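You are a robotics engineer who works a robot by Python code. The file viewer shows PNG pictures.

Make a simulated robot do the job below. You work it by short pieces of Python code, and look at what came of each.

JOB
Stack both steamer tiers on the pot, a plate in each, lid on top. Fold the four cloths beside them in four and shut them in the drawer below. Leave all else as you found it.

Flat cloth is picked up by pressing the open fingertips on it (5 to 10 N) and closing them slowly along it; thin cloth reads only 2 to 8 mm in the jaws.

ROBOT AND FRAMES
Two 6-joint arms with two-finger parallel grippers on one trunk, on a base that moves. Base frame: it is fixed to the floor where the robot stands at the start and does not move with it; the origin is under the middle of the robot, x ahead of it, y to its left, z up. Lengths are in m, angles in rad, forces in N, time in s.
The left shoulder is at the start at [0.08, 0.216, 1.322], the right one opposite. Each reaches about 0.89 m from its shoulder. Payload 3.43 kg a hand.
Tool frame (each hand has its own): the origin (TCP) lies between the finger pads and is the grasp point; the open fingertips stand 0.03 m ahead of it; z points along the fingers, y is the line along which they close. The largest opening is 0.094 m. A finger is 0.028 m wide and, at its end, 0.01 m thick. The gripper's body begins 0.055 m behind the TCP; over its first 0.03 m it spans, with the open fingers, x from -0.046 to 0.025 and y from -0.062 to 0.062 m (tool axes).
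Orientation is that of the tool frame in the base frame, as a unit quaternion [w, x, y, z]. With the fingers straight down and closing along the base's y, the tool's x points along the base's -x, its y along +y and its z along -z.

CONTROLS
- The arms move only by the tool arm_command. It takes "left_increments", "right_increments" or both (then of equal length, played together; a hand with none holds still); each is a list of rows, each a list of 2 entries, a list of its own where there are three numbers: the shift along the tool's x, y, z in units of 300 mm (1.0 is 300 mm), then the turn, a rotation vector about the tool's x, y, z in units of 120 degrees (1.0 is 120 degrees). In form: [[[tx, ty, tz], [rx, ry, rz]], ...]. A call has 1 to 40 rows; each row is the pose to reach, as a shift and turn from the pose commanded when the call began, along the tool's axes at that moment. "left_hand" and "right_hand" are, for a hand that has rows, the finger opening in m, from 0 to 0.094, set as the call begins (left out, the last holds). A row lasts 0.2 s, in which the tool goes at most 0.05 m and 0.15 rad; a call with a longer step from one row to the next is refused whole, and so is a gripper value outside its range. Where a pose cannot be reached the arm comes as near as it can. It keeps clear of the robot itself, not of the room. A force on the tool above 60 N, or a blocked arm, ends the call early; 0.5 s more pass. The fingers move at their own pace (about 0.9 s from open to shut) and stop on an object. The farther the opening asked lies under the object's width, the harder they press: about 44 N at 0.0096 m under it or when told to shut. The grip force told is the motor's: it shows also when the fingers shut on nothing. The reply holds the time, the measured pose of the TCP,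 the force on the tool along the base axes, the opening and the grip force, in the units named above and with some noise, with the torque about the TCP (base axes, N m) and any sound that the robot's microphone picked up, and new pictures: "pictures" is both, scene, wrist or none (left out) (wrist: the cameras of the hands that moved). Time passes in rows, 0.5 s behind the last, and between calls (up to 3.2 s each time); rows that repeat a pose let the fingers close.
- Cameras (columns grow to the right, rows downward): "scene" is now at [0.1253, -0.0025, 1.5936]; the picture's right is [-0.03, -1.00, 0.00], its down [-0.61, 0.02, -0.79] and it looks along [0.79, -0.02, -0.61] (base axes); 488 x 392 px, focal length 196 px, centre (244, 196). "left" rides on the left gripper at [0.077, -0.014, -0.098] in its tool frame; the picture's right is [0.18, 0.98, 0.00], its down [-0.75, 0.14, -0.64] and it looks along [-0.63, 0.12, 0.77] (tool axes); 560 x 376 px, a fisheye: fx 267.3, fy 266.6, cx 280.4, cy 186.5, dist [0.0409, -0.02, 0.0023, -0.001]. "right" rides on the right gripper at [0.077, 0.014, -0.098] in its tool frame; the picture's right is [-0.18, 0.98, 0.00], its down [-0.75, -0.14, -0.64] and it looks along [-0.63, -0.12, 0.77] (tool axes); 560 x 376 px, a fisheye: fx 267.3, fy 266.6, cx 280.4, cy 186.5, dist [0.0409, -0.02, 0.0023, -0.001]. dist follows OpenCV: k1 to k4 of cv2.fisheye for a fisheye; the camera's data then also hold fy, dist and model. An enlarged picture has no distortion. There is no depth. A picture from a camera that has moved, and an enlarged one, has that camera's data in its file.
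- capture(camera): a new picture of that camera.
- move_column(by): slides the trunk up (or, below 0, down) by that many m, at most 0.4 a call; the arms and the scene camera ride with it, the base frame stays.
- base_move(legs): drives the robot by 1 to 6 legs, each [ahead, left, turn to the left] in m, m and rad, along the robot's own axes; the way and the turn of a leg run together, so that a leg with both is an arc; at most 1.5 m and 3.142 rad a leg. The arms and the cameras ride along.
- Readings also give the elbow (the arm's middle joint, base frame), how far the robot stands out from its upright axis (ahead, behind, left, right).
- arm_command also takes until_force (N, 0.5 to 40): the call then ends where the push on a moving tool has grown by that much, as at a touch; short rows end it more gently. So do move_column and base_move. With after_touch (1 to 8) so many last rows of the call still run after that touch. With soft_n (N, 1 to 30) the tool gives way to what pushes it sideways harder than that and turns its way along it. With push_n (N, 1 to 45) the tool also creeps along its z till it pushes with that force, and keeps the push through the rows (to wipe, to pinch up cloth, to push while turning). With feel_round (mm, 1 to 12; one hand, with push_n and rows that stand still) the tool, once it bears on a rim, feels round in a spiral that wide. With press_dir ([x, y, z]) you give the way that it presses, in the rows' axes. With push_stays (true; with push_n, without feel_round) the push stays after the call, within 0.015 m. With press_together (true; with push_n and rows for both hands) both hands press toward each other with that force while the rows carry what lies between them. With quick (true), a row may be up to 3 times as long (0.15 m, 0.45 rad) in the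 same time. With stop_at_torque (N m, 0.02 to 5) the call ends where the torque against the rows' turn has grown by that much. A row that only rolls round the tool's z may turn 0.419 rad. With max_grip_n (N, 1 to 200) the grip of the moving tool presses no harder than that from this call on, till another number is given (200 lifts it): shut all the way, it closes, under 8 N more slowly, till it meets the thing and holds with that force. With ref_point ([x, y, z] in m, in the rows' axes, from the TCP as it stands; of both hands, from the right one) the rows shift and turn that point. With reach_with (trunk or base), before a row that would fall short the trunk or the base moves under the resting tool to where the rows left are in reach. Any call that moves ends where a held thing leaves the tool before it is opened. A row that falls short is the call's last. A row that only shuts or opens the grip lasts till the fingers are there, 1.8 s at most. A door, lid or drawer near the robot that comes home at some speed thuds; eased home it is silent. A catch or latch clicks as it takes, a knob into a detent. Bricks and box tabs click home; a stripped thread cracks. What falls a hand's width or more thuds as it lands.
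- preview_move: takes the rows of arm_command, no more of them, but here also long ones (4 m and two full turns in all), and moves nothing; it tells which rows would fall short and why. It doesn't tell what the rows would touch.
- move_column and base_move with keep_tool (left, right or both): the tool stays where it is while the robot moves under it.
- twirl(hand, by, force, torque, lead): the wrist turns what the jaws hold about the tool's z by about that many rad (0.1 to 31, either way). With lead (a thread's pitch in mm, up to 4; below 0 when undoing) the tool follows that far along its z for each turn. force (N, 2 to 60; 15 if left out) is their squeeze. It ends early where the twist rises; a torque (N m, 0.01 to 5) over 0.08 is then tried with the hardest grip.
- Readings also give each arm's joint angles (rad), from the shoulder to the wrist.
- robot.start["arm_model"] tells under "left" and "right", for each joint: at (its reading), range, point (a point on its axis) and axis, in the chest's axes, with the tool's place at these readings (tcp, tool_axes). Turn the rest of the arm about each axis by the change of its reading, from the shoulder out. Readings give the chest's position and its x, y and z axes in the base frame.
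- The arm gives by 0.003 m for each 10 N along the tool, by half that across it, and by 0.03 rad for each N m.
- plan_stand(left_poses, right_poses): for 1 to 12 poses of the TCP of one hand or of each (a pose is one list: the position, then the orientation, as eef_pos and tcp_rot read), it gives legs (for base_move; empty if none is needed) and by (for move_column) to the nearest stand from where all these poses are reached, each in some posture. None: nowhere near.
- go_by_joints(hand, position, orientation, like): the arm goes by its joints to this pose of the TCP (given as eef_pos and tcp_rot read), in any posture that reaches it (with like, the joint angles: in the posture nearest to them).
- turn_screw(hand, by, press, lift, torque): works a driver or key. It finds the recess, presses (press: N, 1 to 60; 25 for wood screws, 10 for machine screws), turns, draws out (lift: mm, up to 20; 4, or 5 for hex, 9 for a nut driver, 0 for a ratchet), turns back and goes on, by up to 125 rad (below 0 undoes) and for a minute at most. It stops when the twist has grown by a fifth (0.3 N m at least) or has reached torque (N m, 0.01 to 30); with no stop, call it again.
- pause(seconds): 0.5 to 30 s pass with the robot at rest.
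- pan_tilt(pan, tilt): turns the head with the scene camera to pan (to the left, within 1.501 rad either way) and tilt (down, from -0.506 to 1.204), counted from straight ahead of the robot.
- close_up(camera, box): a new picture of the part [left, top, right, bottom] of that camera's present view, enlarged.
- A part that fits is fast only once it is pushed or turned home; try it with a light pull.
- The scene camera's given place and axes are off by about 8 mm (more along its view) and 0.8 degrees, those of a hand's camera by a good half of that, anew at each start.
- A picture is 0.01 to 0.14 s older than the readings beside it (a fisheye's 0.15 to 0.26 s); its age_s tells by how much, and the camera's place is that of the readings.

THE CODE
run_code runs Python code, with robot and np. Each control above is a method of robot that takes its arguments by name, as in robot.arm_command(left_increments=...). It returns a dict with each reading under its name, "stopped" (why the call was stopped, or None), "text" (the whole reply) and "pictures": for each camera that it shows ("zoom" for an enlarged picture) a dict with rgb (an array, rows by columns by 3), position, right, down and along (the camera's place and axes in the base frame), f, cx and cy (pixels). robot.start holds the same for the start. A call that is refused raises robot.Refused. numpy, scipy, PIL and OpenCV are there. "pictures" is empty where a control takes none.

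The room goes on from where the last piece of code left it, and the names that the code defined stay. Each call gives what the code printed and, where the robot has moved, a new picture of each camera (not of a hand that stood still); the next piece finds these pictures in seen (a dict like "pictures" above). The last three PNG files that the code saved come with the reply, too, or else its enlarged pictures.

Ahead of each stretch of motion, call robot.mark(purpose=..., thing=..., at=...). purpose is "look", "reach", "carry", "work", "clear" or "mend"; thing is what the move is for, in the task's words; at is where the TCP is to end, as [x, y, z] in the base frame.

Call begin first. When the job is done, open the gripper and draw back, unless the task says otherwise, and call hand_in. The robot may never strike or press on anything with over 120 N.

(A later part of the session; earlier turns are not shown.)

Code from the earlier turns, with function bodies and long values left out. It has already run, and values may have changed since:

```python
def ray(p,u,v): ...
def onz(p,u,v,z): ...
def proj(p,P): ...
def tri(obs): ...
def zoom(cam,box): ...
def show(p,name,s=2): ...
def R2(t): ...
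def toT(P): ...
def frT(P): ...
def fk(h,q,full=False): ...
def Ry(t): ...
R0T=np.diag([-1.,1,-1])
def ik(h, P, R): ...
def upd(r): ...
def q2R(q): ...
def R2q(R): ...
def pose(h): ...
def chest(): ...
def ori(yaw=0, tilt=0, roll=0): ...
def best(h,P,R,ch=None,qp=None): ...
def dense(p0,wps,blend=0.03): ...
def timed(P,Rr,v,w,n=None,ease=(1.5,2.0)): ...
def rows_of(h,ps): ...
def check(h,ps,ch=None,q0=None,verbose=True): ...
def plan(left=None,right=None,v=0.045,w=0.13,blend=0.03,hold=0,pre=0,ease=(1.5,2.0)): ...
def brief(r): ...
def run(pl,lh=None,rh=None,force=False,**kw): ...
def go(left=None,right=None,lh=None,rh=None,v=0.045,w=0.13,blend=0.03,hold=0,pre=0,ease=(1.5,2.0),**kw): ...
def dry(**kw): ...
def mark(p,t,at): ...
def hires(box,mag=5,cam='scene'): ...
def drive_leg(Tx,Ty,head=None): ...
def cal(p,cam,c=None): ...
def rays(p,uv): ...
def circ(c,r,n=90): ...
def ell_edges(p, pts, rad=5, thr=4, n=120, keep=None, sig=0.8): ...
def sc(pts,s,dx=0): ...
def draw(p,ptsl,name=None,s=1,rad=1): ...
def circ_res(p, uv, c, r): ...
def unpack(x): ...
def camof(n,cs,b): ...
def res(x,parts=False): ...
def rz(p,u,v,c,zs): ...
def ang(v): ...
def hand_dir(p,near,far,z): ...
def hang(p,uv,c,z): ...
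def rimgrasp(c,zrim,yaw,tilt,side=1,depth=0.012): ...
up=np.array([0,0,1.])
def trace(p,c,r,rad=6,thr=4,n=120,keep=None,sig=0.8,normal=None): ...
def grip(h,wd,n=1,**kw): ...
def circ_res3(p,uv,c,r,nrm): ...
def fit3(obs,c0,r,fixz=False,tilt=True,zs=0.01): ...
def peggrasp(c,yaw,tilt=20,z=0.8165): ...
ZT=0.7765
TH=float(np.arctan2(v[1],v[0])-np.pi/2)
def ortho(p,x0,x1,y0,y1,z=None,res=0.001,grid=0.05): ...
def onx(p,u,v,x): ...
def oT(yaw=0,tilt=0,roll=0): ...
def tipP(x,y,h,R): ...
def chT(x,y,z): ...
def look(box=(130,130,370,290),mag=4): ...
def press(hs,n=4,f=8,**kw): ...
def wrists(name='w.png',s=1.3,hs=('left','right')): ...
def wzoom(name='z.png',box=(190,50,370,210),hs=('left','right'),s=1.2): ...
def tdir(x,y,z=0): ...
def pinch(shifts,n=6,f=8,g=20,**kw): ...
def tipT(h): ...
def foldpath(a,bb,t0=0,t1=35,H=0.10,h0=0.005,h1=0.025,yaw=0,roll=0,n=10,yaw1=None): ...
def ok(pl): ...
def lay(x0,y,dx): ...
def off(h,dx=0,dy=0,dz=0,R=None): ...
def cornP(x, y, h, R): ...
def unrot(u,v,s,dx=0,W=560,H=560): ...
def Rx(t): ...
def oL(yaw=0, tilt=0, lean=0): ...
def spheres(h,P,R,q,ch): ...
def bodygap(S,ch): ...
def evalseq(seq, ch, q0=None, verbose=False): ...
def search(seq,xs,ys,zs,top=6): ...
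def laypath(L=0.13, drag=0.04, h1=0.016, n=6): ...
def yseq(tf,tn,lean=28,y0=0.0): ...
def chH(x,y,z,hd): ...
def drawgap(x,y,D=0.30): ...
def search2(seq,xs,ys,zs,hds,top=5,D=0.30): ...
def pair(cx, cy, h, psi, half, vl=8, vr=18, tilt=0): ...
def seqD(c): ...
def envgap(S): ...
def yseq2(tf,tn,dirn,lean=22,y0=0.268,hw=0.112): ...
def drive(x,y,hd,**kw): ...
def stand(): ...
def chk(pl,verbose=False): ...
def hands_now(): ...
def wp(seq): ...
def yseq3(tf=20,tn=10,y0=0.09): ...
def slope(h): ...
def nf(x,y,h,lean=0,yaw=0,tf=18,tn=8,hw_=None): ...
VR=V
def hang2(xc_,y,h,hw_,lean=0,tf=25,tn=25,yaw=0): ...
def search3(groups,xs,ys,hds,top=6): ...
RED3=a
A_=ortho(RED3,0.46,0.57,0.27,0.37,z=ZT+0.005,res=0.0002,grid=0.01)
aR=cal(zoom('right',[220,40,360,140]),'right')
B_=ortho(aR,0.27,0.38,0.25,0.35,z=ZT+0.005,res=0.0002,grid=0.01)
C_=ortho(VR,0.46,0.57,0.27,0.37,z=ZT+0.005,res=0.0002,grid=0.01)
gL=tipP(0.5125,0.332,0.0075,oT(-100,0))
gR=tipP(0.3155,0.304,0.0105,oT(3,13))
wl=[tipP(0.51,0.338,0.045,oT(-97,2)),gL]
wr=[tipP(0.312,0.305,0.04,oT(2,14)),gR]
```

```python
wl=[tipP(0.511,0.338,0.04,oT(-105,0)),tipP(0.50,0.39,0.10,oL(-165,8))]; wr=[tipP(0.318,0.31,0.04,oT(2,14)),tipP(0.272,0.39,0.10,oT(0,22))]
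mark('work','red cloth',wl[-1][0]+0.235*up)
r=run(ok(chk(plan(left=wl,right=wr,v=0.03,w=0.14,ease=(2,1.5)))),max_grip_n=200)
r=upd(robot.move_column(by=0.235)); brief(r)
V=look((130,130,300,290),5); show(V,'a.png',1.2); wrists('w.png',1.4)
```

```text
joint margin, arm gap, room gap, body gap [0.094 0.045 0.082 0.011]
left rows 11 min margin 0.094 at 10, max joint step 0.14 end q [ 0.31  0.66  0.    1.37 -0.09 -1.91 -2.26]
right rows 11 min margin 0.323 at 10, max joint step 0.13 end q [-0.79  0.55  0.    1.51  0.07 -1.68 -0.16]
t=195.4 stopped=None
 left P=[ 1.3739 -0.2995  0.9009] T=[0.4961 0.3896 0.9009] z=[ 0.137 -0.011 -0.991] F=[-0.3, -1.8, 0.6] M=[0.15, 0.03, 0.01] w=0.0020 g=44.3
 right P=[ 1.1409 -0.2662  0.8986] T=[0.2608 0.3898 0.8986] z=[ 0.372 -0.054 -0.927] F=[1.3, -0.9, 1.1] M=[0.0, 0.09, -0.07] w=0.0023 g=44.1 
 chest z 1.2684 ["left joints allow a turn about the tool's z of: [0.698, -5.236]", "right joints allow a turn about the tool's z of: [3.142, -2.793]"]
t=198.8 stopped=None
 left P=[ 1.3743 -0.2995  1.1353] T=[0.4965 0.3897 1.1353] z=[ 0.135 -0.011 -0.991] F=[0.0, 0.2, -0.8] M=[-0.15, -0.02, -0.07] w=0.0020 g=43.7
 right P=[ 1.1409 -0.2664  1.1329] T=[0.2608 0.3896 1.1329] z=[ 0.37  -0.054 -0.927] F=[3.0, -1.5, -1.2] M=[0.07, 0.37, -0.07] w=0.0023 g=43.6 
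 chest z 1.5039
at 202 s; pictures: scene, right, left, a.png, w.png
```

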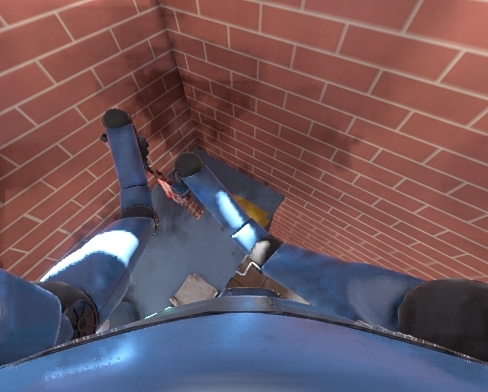

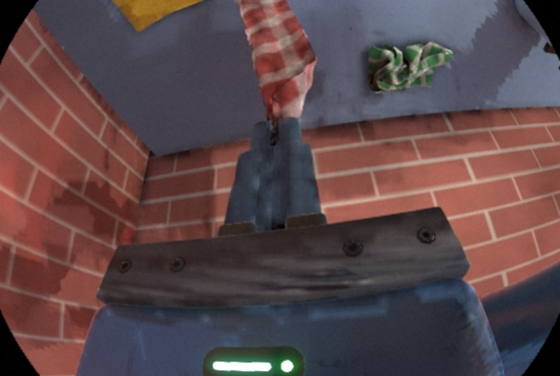

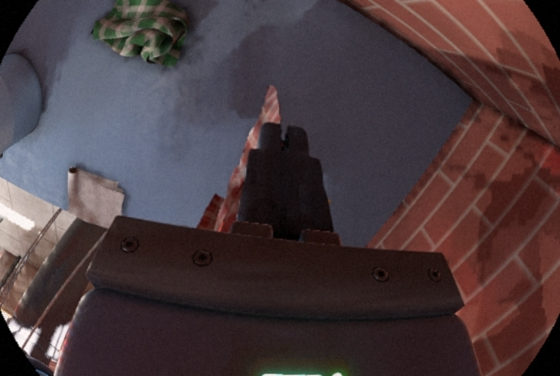

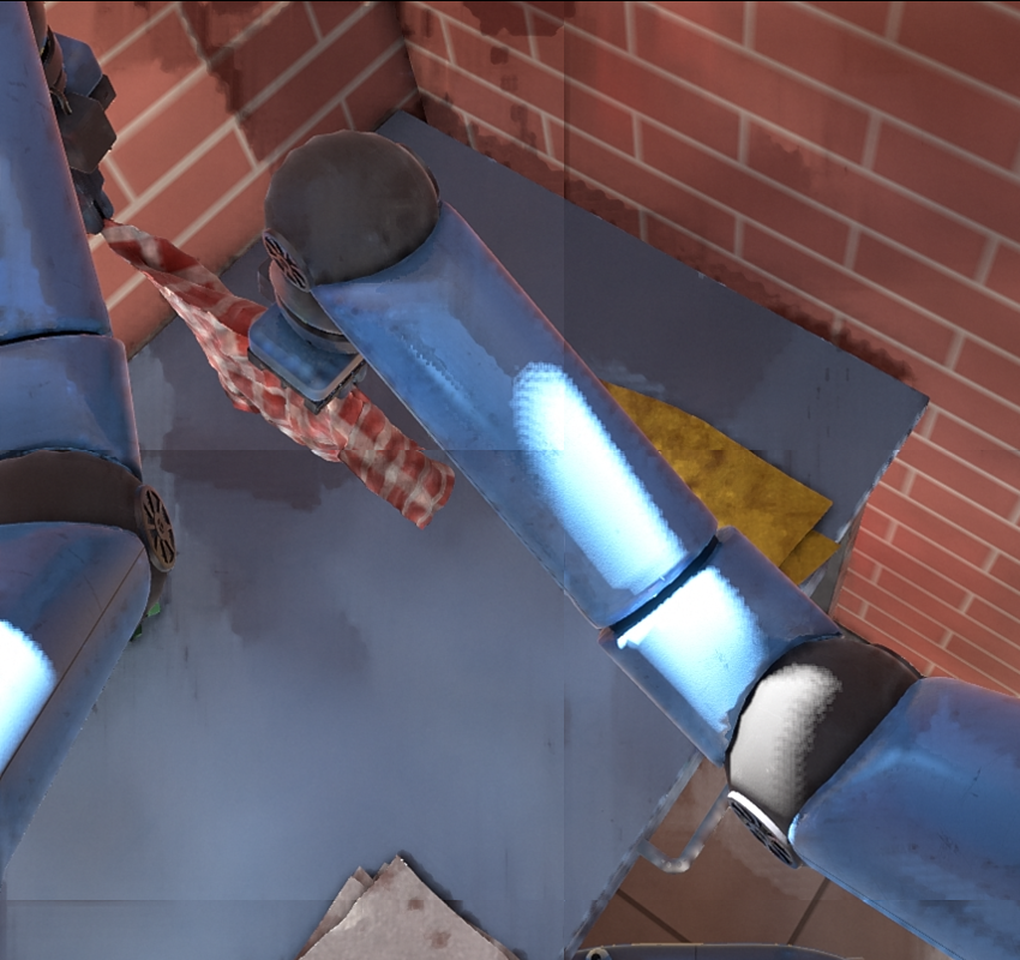

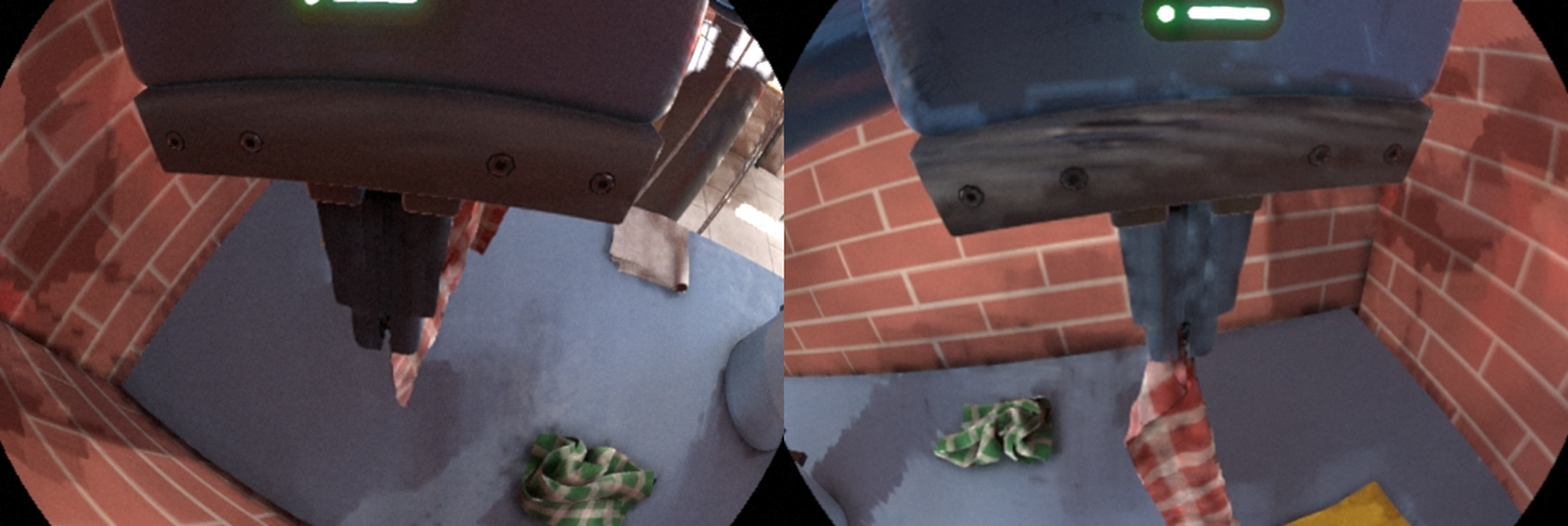

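```python
a,bq=tipT('left'),tipT('right'); print(a,bq)
def nf2(x,y,h,hw_,yaw=0,lean=0,tf=10,tn=20):
    u=np.array([np.cos(np.radians(yaw)),np.sin(np.radians(yaw))]); Rl=R2(TH+np.radians(yaw))@Rx(-np.radians(lean))
    return {'left':tipP(x+hw_*u[0],y+hw_*u[1],h,Rl@Ry(-np.radians(tf))@R2(-np.pi+0.02)@R0T),'right':tipP(x-hw_*u[0],y-hw_*u[1],h,Rl@Ry(-np.radians(tn))@R0T)}
for tf,tn,ln,yw in[(30,40,0,0),(20,40,15,0),(25,40,15,10),(15,35,20,0)]:
    print(tf,tn,ln,yw,evalseq([nf2(0.19,0.45,0.33,0.127,yw,ln,tf,tn)],chest()),evalseq([nf2(0.19,0.33,0.33,0.127,yw,ln,tf,tn)],chest()))
s=[nf2(0.30,0.36,0.335,0.122,8,8,16,30),nf2(0.25,0.34,0.335,0.127,14,12,22,34)]
pl=ok(chk(plan(**wp(s),v=0.03,ease=(2,3),hold=2)))
```

```text
[0.5006 0.3899 1.1056] [0.272  0.3896 1.1051]
30 40 0 0 [0.0928 0.0804 0.1923 0.016 ] [0.1201 0.1028 0.2564 0.0526]
20 40 15 0 [ 0.1471  0.0995  0.1805 -0.0024] [0.1943 0.1355 0.2261 0.0416]
25 40 15 10 [0.1789 0.1204 0.1792 0.0174] [0.1932 0.1457 0.2213 0.0533]
15 35 20 0 [ 0.1486  0.0988  0.1774 -0.0124] [0.2158 0.1404 0.2164 0.0345]
joint margin, arm gap, room gap, body gap [0.089 0.049 0.087 0.01 ]
at 202 s; pictures: scene
```

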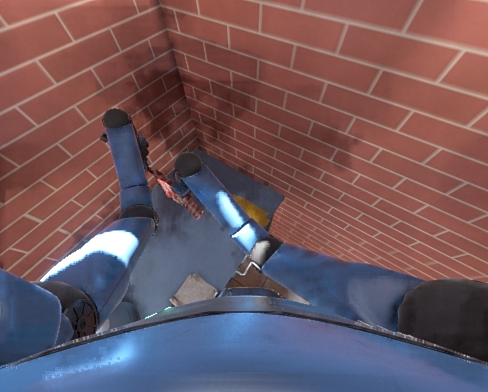

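```python
s=[nf2(0.30,0.36,0.335,0.122,8,8,16,30),nf2(0.21,0.34,0.335,0.128,16,12,24,36)]
mark('work','red cloth',s[-1]['left'][0])
r=run(ok(chk(plan(**wp(s),v=0.03,ease=(2,3),hold=2))))
V=look((170,160,320,300),6); show(V,'a.png',1.2)
a=[zoom(h,(130,0,430,190)) for h in('left','right')]; show(np.hstack([np.rot90(p['rgb'],2) for p in a]),'z.png',1.3)
```

```text
joint margin, arm gap, room gap, body gap [0.09  0.049 0.087 0.01 ]
left rows 12 min margin 0.090 at 2, max joint step 0.12 end q [-0.07  0.22  0.    2.01 -0.38 -1.9  -1.94]
right rows 12 min margin 0.325 at 1, max joint step 0.12 end q [-0.38  0.01  0.    2.19  0.35 -1.63 -0.81]
t=204.1 stopped=None
 left P=[ 1.1935 -0.2863  1.14  ] T=[0.3157 0.3773 1.14  ] z=[ 0.411 -0.141 -0.901] F=[-9.6, 1.8, 0.7] M=[-0.47, 0.58, -0.29] w=0.0020 g=43.6
 right P=[ 0.9406 -0.3231  1.1348] T=[0.0705 0.3053 1.1348] z=[ 0.609 -0.081 -0.789] F=[12.3, 0.1, -2.0] M=[0.15, 0.23, 0.23] w=0.0023 g=44.2 
 chest z 1.504 ["left joints allow a turn about the tool's z of: [1.047, -4.887]", "right joints allow a turn about the tool's z of: [3.665, -2.094]"]
at 206 s; pictures: scene, right, left, a.png, z.png
```

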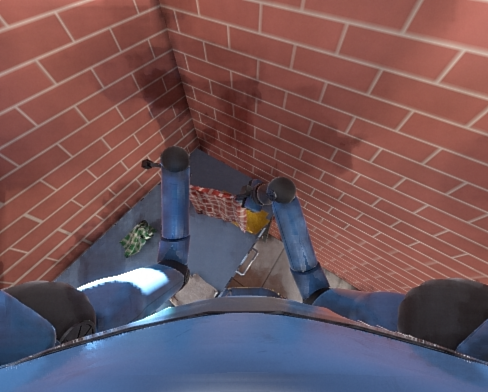

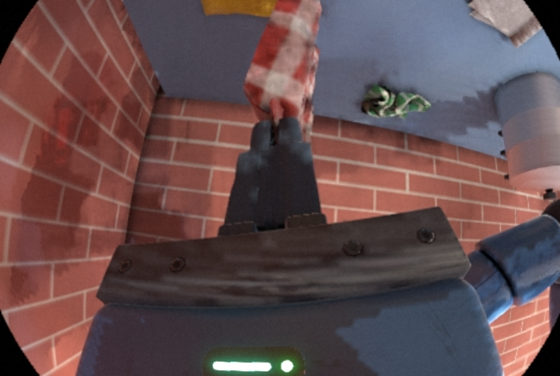

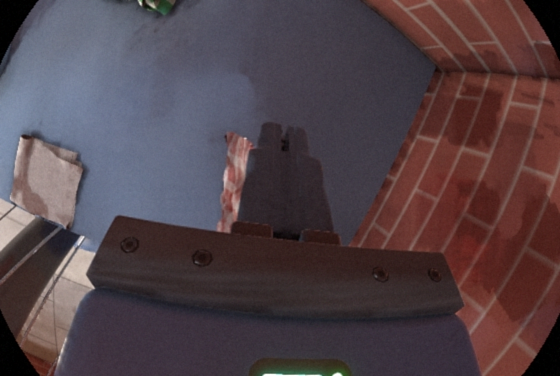

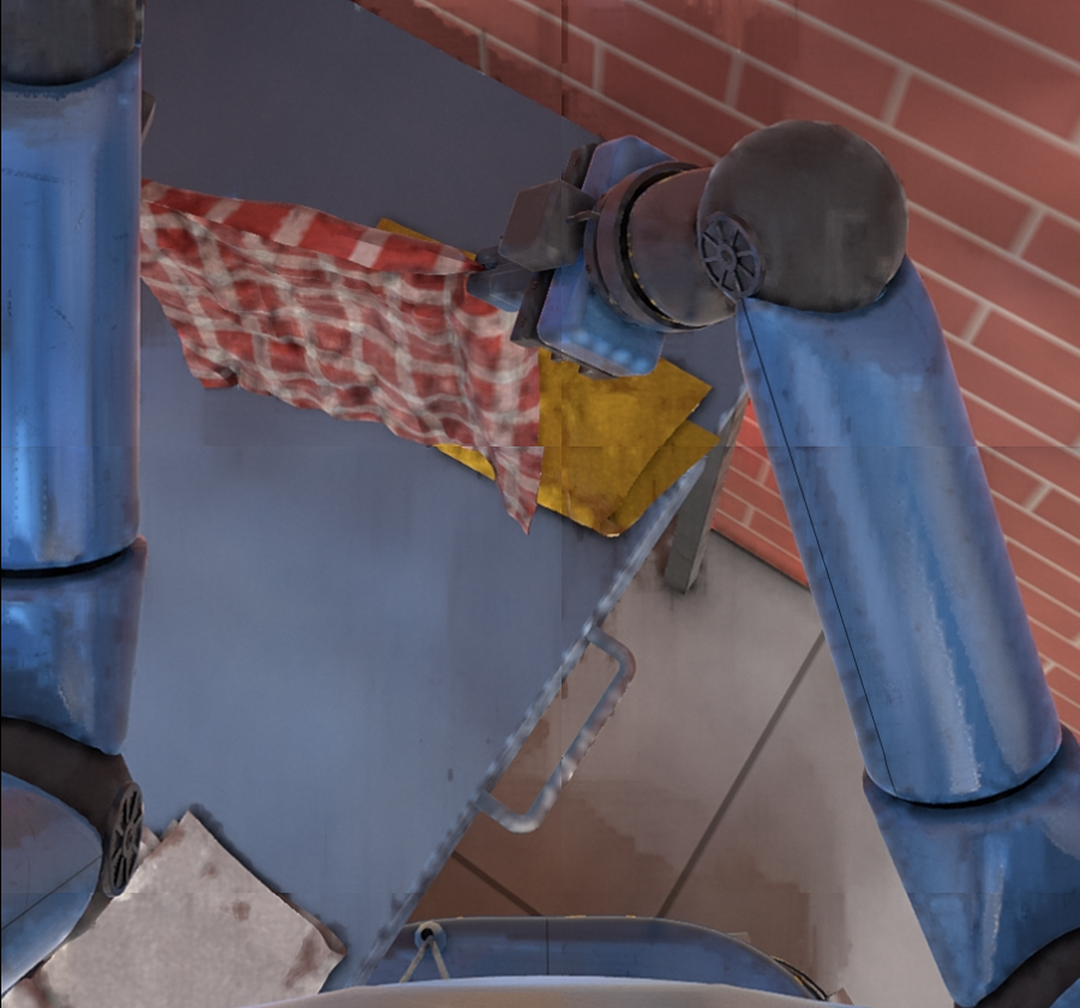

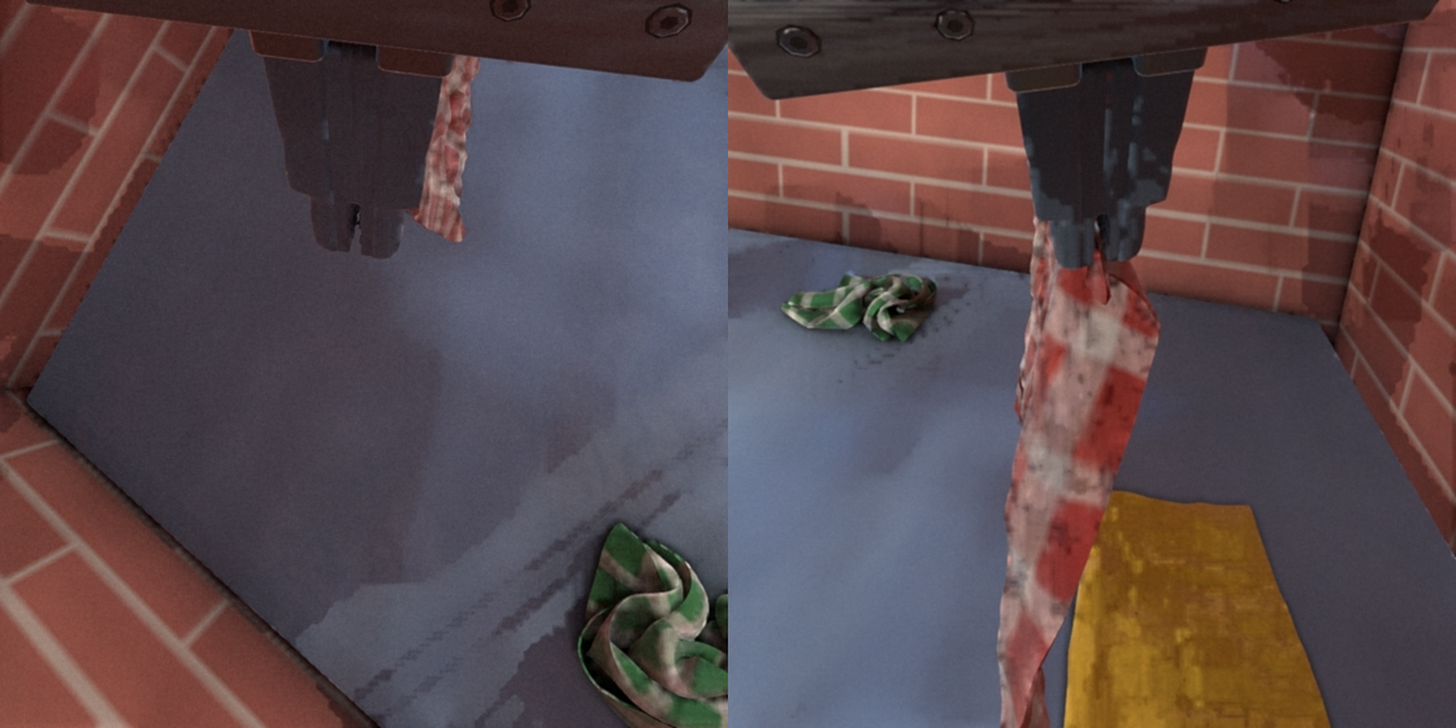

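```python
print(tipT('left'),tipT('right'))
for n,(u,v) in dict(D=(528,532),C=(205,387),mid=(350,420),Dup=(492,460)).items(): print(n,[np.round(toT(onz(V,u/1.2,v/1.2,ZT+h))[:2],3).tolist() for h in(0.03,0.05,0.07)])
zl=cal(a[0],'left'); print('C',[ (np.round(toT(x[0]),3),np.round(x[1],4)) for x in[tri([(V,205/1.2,387/1.2),(zl,*unrot(u,v,1.3))]) for u,v in[(463,241),(413,215)]]])
a2=cal(zoom('right',[200,0,400,60]),'right'); show(np.rot90(a2['rgb'],2),'a.png',1.4)
```

```text
[0.3285 0.3748 1.113 ] [0.0889 0.3055 1.1111]
D [[0.063, 0.323], [0.058, 0.329], [0.054, 0.335]]
C [[0.319, 0.364], [0.309, 0.368], [0.3, 0.373]]
mid [[0.215, 0.325], [0.208, 0.331], [0.2, 0.337]]
Dup [[0.113, 0.294], [0.108, 0.3], [0.103, 0.306]]
C [(array([0.307, 0.371, 0.832]), array([0.002, 0.002])), (array([0.305, 0.349, 0.839]), array([0.0218, 0.0218]))]
at 206 s; pictures: a.png
```

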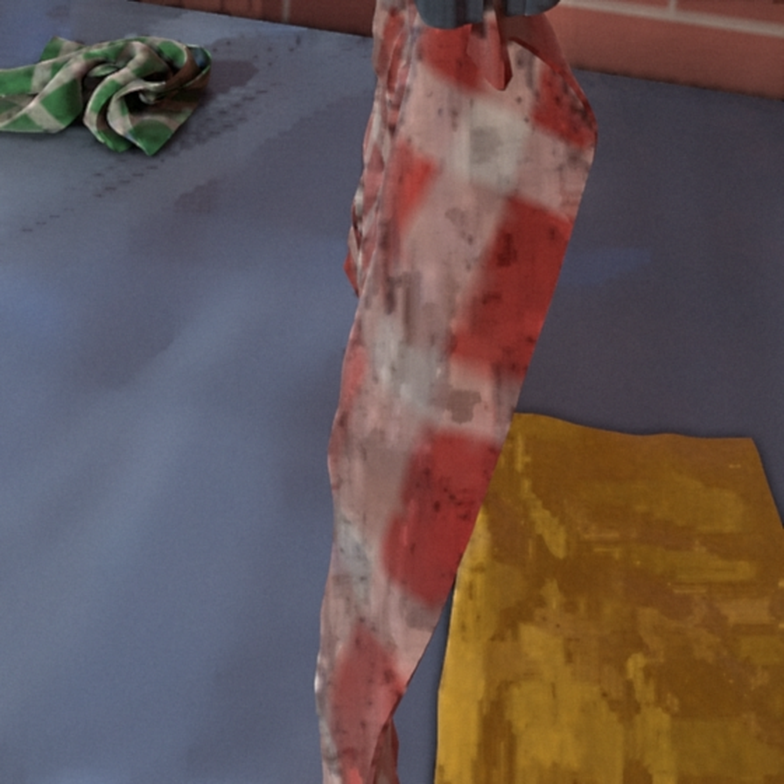

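```python
H_=0.1262; XC=0.185
s=[nf2(0.195,0.30,0.325,H_,7,8,25,36),nf2(XC,0.272,0.30,H_,0,4,26,36),nf2(XC,0.305,0.277,H_,0,4,25,34),nf2(XC,0.345,0.25,H_,0,3,24,31),nf2(XC,0.41,0.195,H_,0,0,20,24),nf2(XC,0.472,0.135,H_,0,-4,16,16)]
mark('work','red cloth',s[-1]['left'][0])
r=run(ok(chk(plan(**wp(s),v=0.022,blend=0.012,ease=(2,3),hold=1))))
V=look((150,170,320,300),6); show(V,'a.png',1.1); show(ortho(V,-0.04,0.42,0.1,0.66,z=ZT+0.005,res=0.0006,grid=0.02),'b.png',1); wrists('w.png',1.3)
```

```text
joint margin, arm gap, room gap, body gap [0.099 0.095 0.181 0.013]
left rows 20 min margin 0.099 at 0, max joint step 0.08 end q [ 0.07 -0.03  0.    1.71 -0.26 -1.56 -2.24]
right rows 20 min margin 0.380 at 1, max joint step 0.07 end q [-0.89 -0.11  0.    1.79  0.09 -1.41 -0.08]
t=210.5 stopped=None
 left P=[ 1.1979 -0.1915  0.94  ] T=[0.3067 0.4718 0.94  ] z=[ 0.291  0.036 -0.956] F=[-8.6, 1.8, 1.3] M=[-0.23, 0.14, 0.05] w=0.0020 g=43.7
 right P=[ 0.9437 -0.1579  0.9418] T=[0.0503 0.4693 0.9418] z=[ 0.289  0.02  -0.957] F=[9.3, -2.2, -0.6] M=[0.13, -0.04, 0.23] w=0.0023 g=44.4 
 chest z 1.5039 ["left joints allow a turn about the tool's z of: [0.698, -5.236]", "right joints allow a turn about the tool's z of: [2.967, -2.793]"]
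at 211 s; pictures: scene, right, left, a.png, b.png, w.png
```

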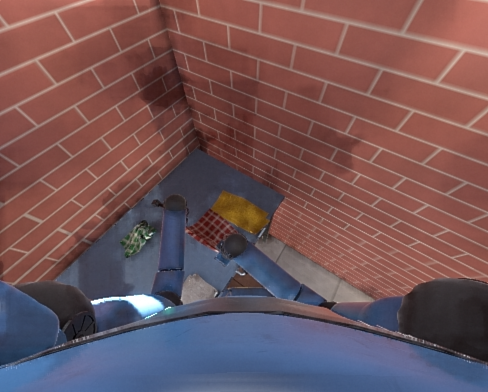

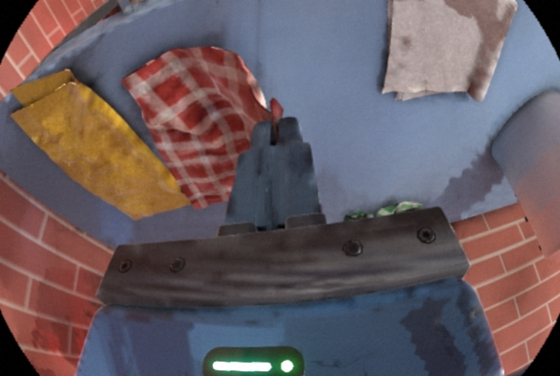

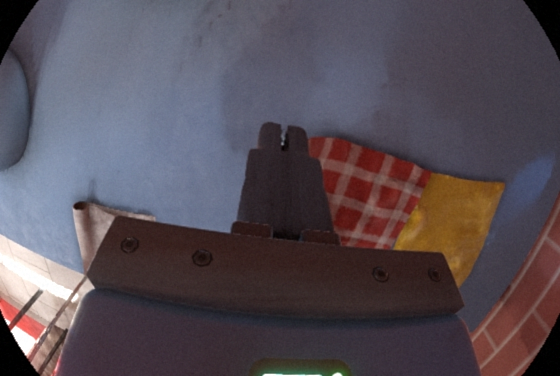

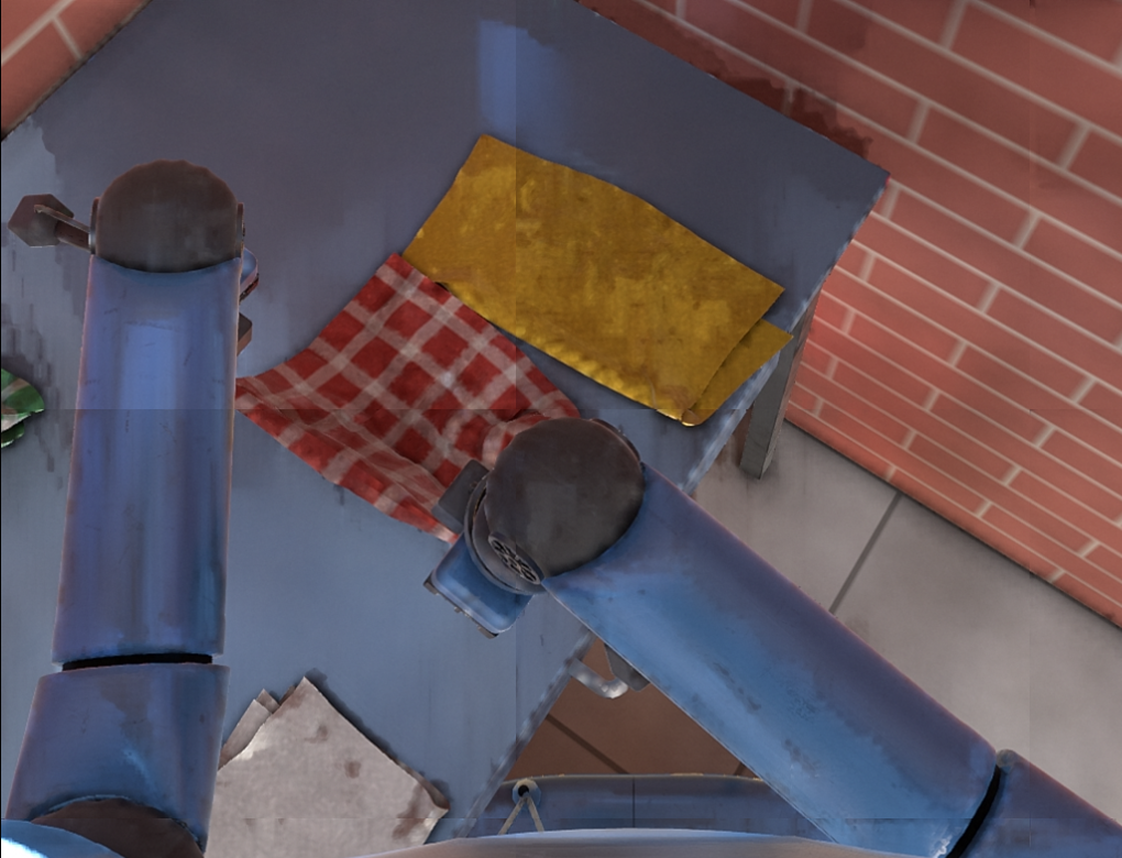

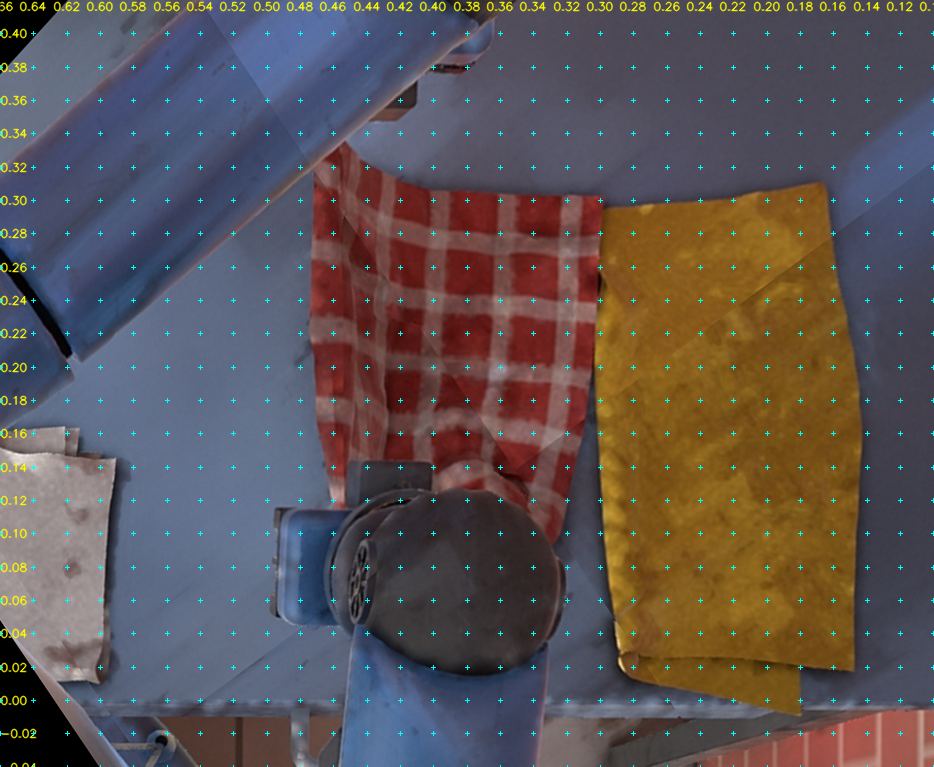

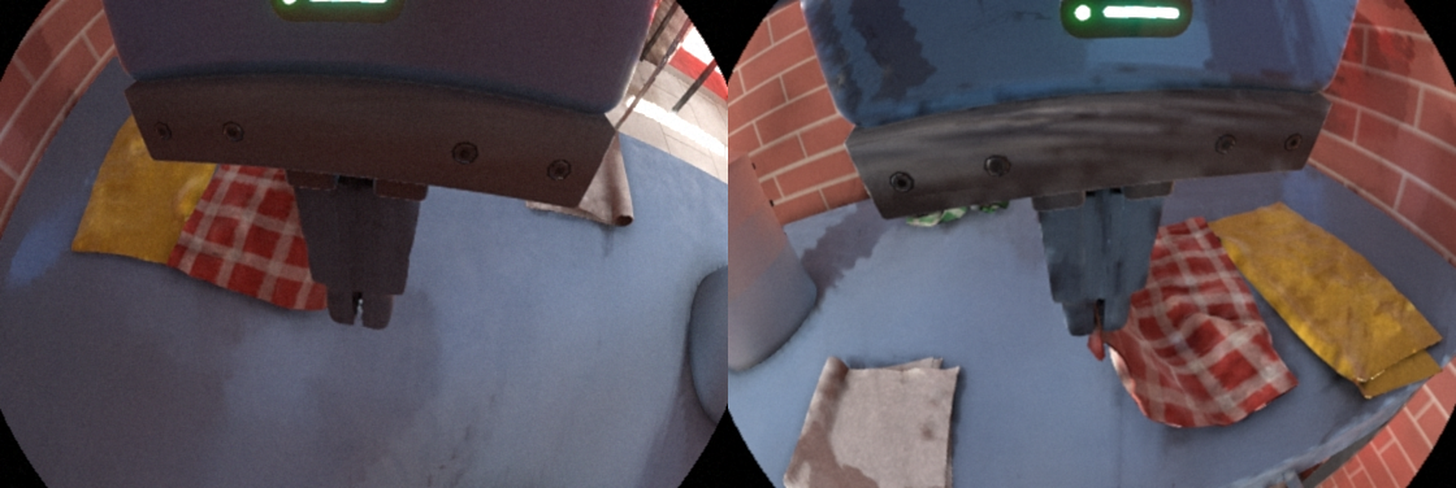

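```python
aR=cal(zoom('right',[110,30,300,220]),'right'); show(np.rot90(aR['rgb'],2),'a.png',1.7)
show(ortho(aR,-0.02,0.32,0.28,0.52,z=ZT+0.006,res=0.0004,grid=0.02),'b.png',1)
show(V['rgb'][200:520,190:560],'c.png',2.6)
```

```text
at 211 s; pictures: a.png, b.png, c.png
```

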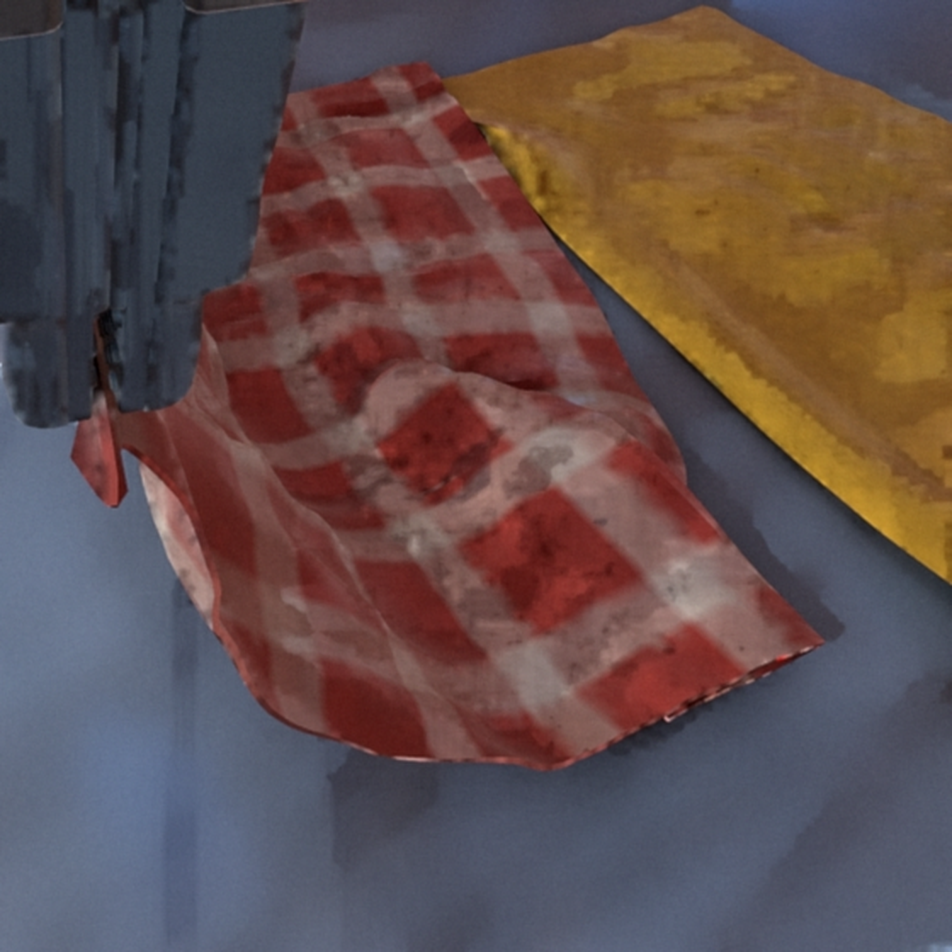

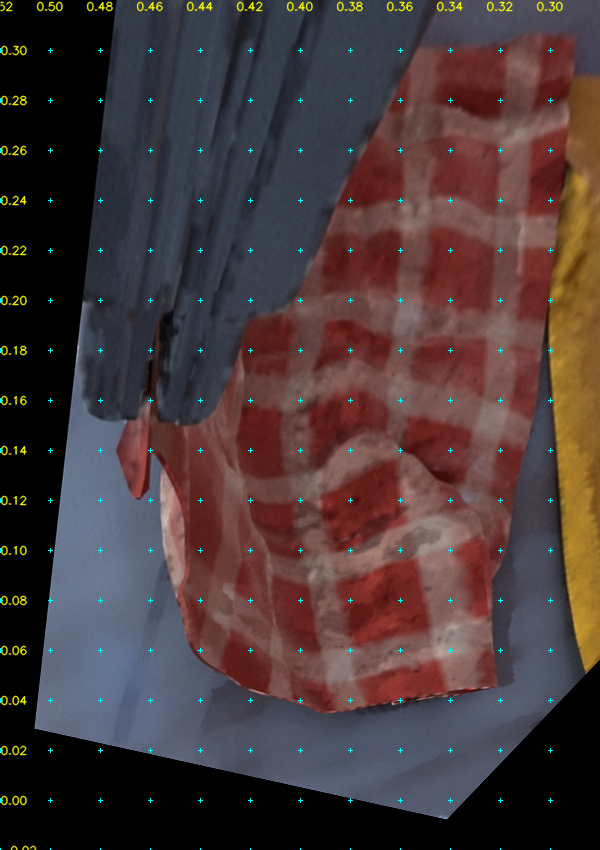

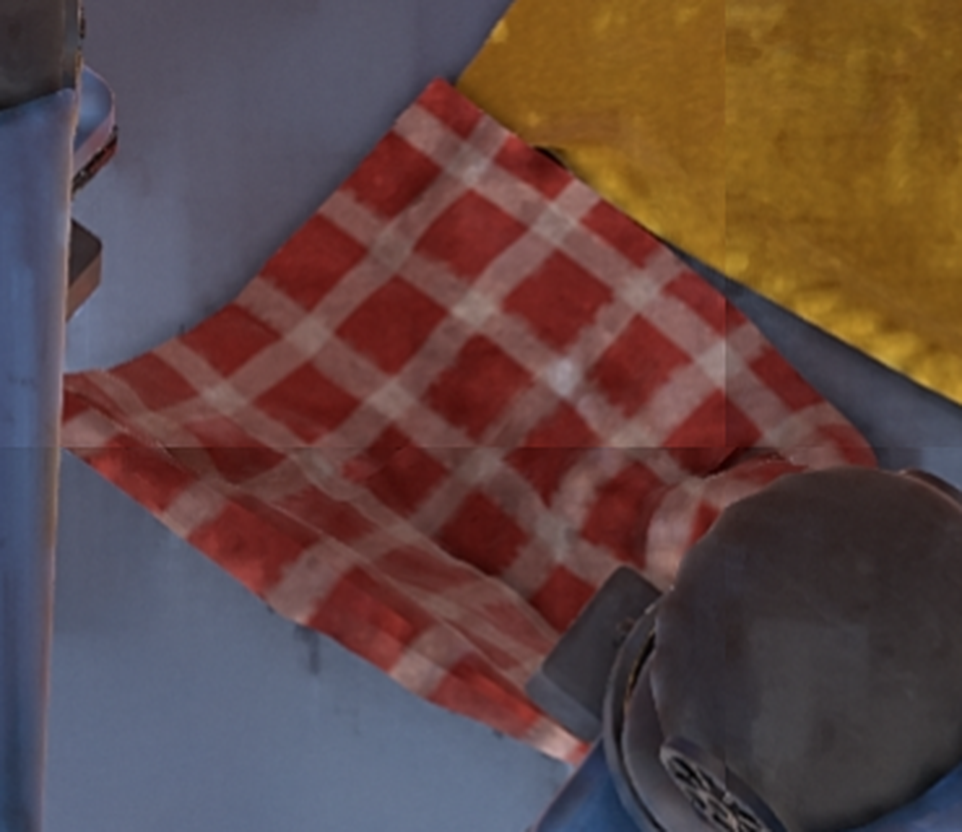

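```python
H_=0.1245
s=[nf2(0.183,0.44,0.127,H_,-1,-14,15,14),nf2(0.181,0.39,0.106,H_,-2,-26,14,11),nf2(0.178,0.348,0.064,H_,-3,-38,12,8),nf2(0.176,0.326,0.022,H_,-3.5,-46,10,6)]
mark('work','red cloth',s[-1]['left'][0])
pl=chk(plan(**wp(s),v=0.02,blend=0.01,ease=(2,3),hold=1)); 
r=run(ok(pl))
V=look((170,170,320,290),6); show(ortho(V,-0.04,0.42,0.1,0.66,z=ZT+0.005,res=0.0006,grid=0.02),'b.png',1); wrists('w.png',1.4)
```

```text
joint margin, arm gap, room gap, body gap [-1.     0.096  0.068  0.015]
left hand would fall short: row 8, 9, 10, 11, 12, 13, 14, 15 (row 8: the arm is stretched; short by 0.004 m and 0.017 rad; the last pose is in reach with the trunk moved by -0.25 m; with reach_with the robot looks for a place from which the rows are in reach)
right hand would fall short: row 12, 13, 14, 15 (row 12: the arm is stretched; short by 0.011 m and 0.035 rad; the last pose is in reach with the trunk moved by -0.15 m; with reach_with the robot looks for a place from which the rows are in reach)
Traceback (most recent call last):
  File "code95", line 6, in <module>
    r=run(ok(pl))
          ~~^^^^
  File "code47", line 6, in ok
    if 'every row' not in t: print(t); raise Exception('short')
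                                       ^^^^^^^^^^^^^^^^^^^^^^^^
Exception: short
at 211 s; pictures: scene
```

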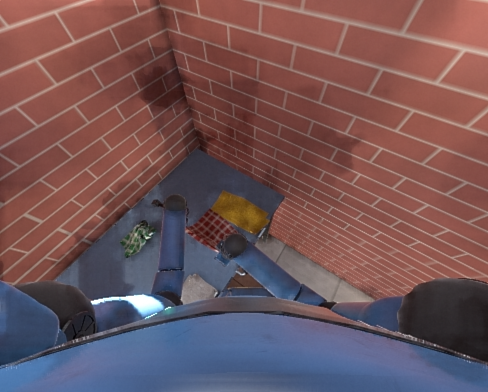

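```python
x,y,hd=stand()
cur={h:pose(h) for h in('left','right')}
for ln in(30,38,46):
  for tf in(12,22):
    s=[nf2(0.183,0.44,0.127,H_,-1,-0.25*ln,max(tf,16),14),nf2(0.181,0.39,0.106,H_,-2,-0.5*ln,max(tf,15),11),nf2(0.178,0.348,0.064,H_,-3,-0.8*ln,tf,8),nf2(0.176,0.326,0.022,H_,-3.5,-ln,tf,6)]
    print(ln,tf,[(z,np.round(evalseq([cur]+s,chH(x,y,z,hd)),2).tolist()[:2]) for z in(1.30,1.34,1.38,1.42)])
```

```text
30 12 [(1.3, [-0.18, 0.06]), (1.34, [-0.06, 0.06]), (1.38, [0.05, 0.07]), (1.42, [-1.0, 0.08])]
30 22 [(1.3, [-0.17, 0.05]), (1.34, [-0.05, 0.06]), (1.38, [0.07, 0.06]), (1.42, [-1.0, 0.07])]
38 12 [(1.3, [-0.19, 0.06]), (1.34, [-0.08, 0.06]), (1.38, [-1.0, 0.07]), (1.42, [-1.0, 0.08])]
38 22 [(1.3, [-0.17, 0.05]), (1.34, [-0.05, 0.06]), (1.38, [-1.0, 0.06]), (1.42, [-1.0, 0.07])]
46 12 [(1.3, [-1.0, 0.06]), (1.34, [-1.0, 0.06]), (1.38, [-1.0, 0.07]), (1.42, [-1.0, 0.08])]
46 22 [(1.3, [-0.17, 0.05]), (1.34, [-1.0, 0.05]), (1.38, [-1.0, 0.06]), (1.42, [-1.0, 0.07])]
at 211 s; pictures: none, as the robot has not moved
```

```python
s1=[nf2(0.183,0.44,0.127,H_,-1,-8,17,14),nf2(0.181,0.39,0.106,H_,-2,-12,18,13),nf2(0.179,0.358,0.076,H_,-2.5,-14,19,12)]
print(evalseq([cur]+s1,chest()))
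for ln in(38,45):
    s2=[nf2(0.177,0.338,0.046,H_,-3,-0.72*ln,19,10),nf2(0.176,0.326,0.022,H_,-3.5,-ln,19,8)]
    print(ln,[(z,np.round(evalseq(s1[-1:]+s2,chH(x,y,z,hd)),2).tolist()) for z in(1.28,1.30,1.32,1.34)])
```

```text
[0.4282 0.0951 0.1326 0.0133]
38 [(1.28, [-0.06, 0.07, 0.05, 0.03]), (1.3, [-0.01, 0.07, 0.05, 0.03]), (1.32, [0.04, 0.08, 0.05, 0.03]), (1.34, [0.09, 0.08, 0.05, 0.03])]
45 [(1.28, [-0.07, 0.07, 0.04, 0.03]), (1.3, [-0.01, 0.07, 0.04, 0.03]), (1.32, [-1.0, 0.08, 0.04, 0.03]), (1.34, [-1.0, 0.08, 0.04, 0.03])]
at 211 s; pictures: none, as the robot has not moved
```

```python
import inspect
print(stand(), tipT('left'), tipT('right'))
```

```text
[ -0.1891   0.6687 -56.0288] [0.3152 0.4741 0.9113] [0.0588 0.4711 0.9131]
at 211 s; pictures: none, as the robot has not moved
```

```python
H_=0.1245
s1=[nf2(0.183,0.44,0.127,H_,-1,-8,17,14),nf2(0.181,0.39,0.106,H_,-2,-12,18,13),nf2(0.179,0.358,0.076,H_,-2.5,-14,19,12)]
s2=[nf2(0.177,0.338,0.046,H_,-3,-27,19,10),nf2(0.176,0.326,0.022,H_,-3.5,-38,19,8)]
pl=ok(chk(plan(**wp(s1),v=0.022,blend=0.02,ease=(2,2.5))))
mark('work','red cloth',s2[-1]['right'][0])
r=run(pl)
p=look(); show(p,'a.png',1); wrists()
```

```text
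joint margin, arm gap, room gap, body gap [0.432 0.096 0.133 0.014]
left rows 9 min margin 0.432 at 2, max joint step 0.13 end q [-0.18  0.37  0.    0.97 -0.41 -1.41 -1.98]
right rows 9 min margin 0.564 at 3, max joint step 0.07 end q [-0.48  0.06  0.    1.42  0.31 -1.39 -0.46]
t=213.0 stopped=None
 left P=[ 1.1679 -0.3143  0.8798] T=[0.2943 0.346  0.8798] z=[ 0.368  0.157 -0.916] F=[-2.5, 1.2, 0.1] M=[-0.21, 0.26, -0.01] w=0.0020 g=43.6
 right P=[ 0.9239 -0.2684  0.8801] T=[0.0462 0.3571 0.8801] z=[ 0.241  0.195 -0.951] F=[4.7, -0.4, -1.0] M=[-0.14, 0.18, 0.19] w=0.0023 g=44.0 
 chest z 1.504 ["left joints allow a turn about the tool's z of: [0.873, -4.887]", "right joints allow a turn about the tool's z of: [3.316, -2.443]"]
at 213 s; pictures: scene, right, left, a.png, w.png
```

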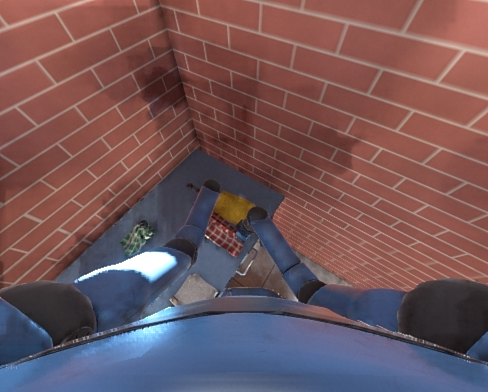

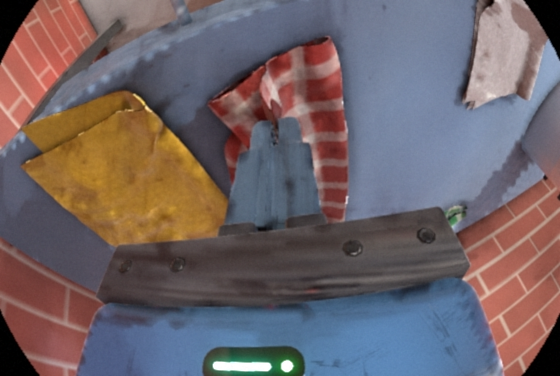

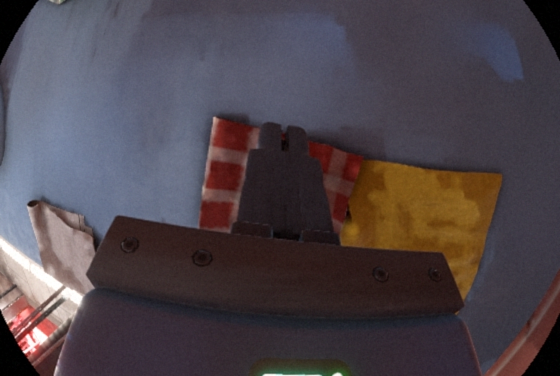

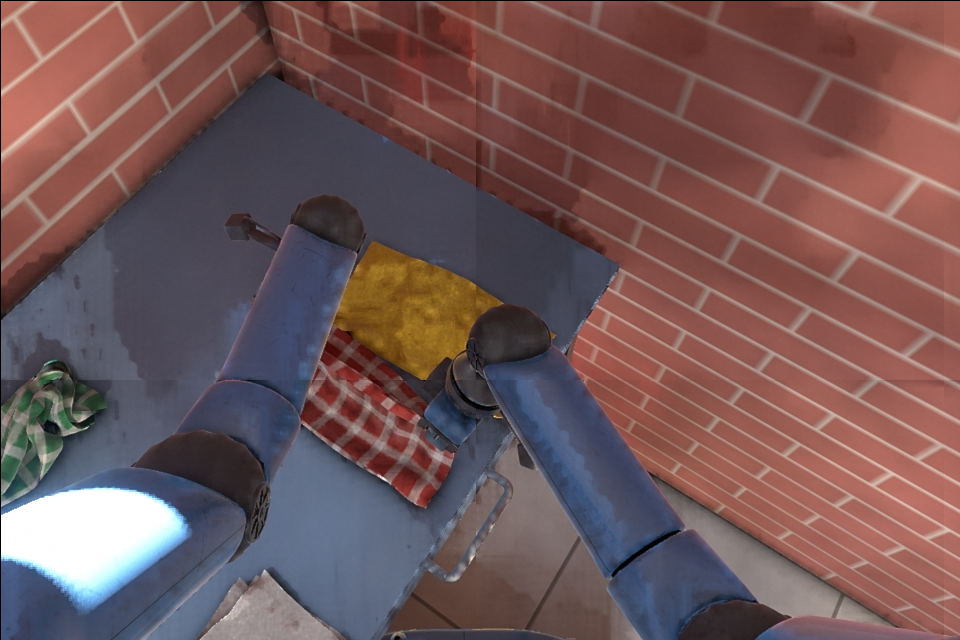

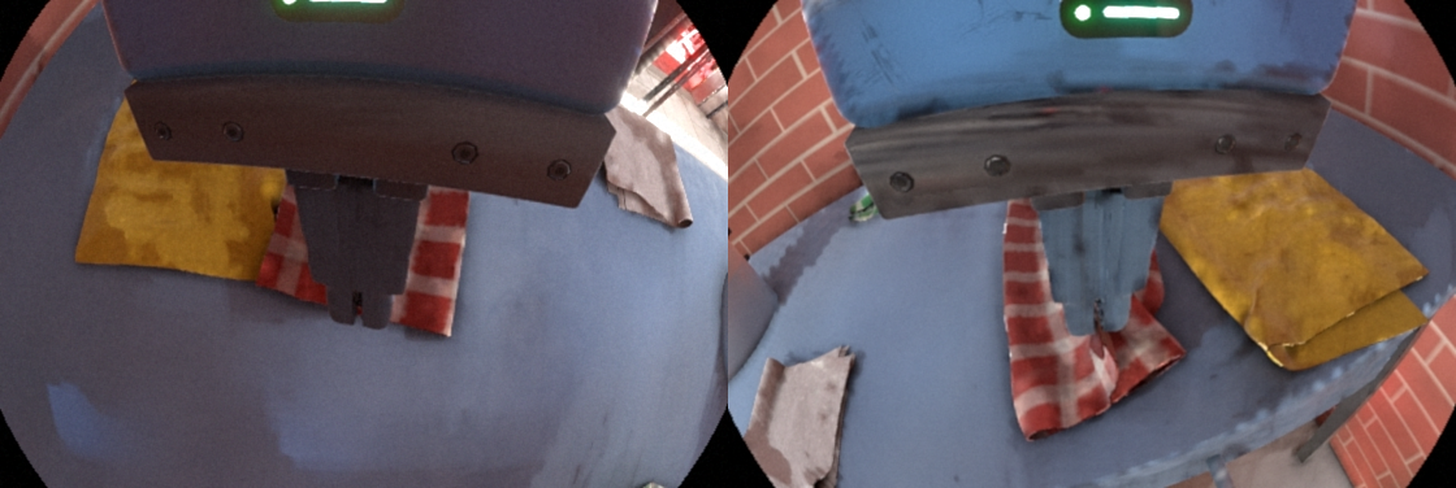

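```python
im=ortho(p,-0.05,0.4,0.1,0.55,res=0.0006)
pl_,pr_=[cal(robot.capture(camera=h)['pictures'][h],h) for h in('left','right')]
iml=ortho(pl_,-0.05,0.4,0.2,0.55,res=0.0007); imr=ortho(pr_,-0.05,0.4,0.2,0.55,res=0.0007)
show(im,'a.png',1); show(np.hstack([iml,imr]),'b.png',1.3)
wzoom('z.png',box=(170,20,390,230))
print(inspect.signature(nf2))
```

```text
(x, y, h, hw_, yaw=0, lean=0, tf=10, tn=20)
at 213 s; pictures: a.png, b.png, z.png
```

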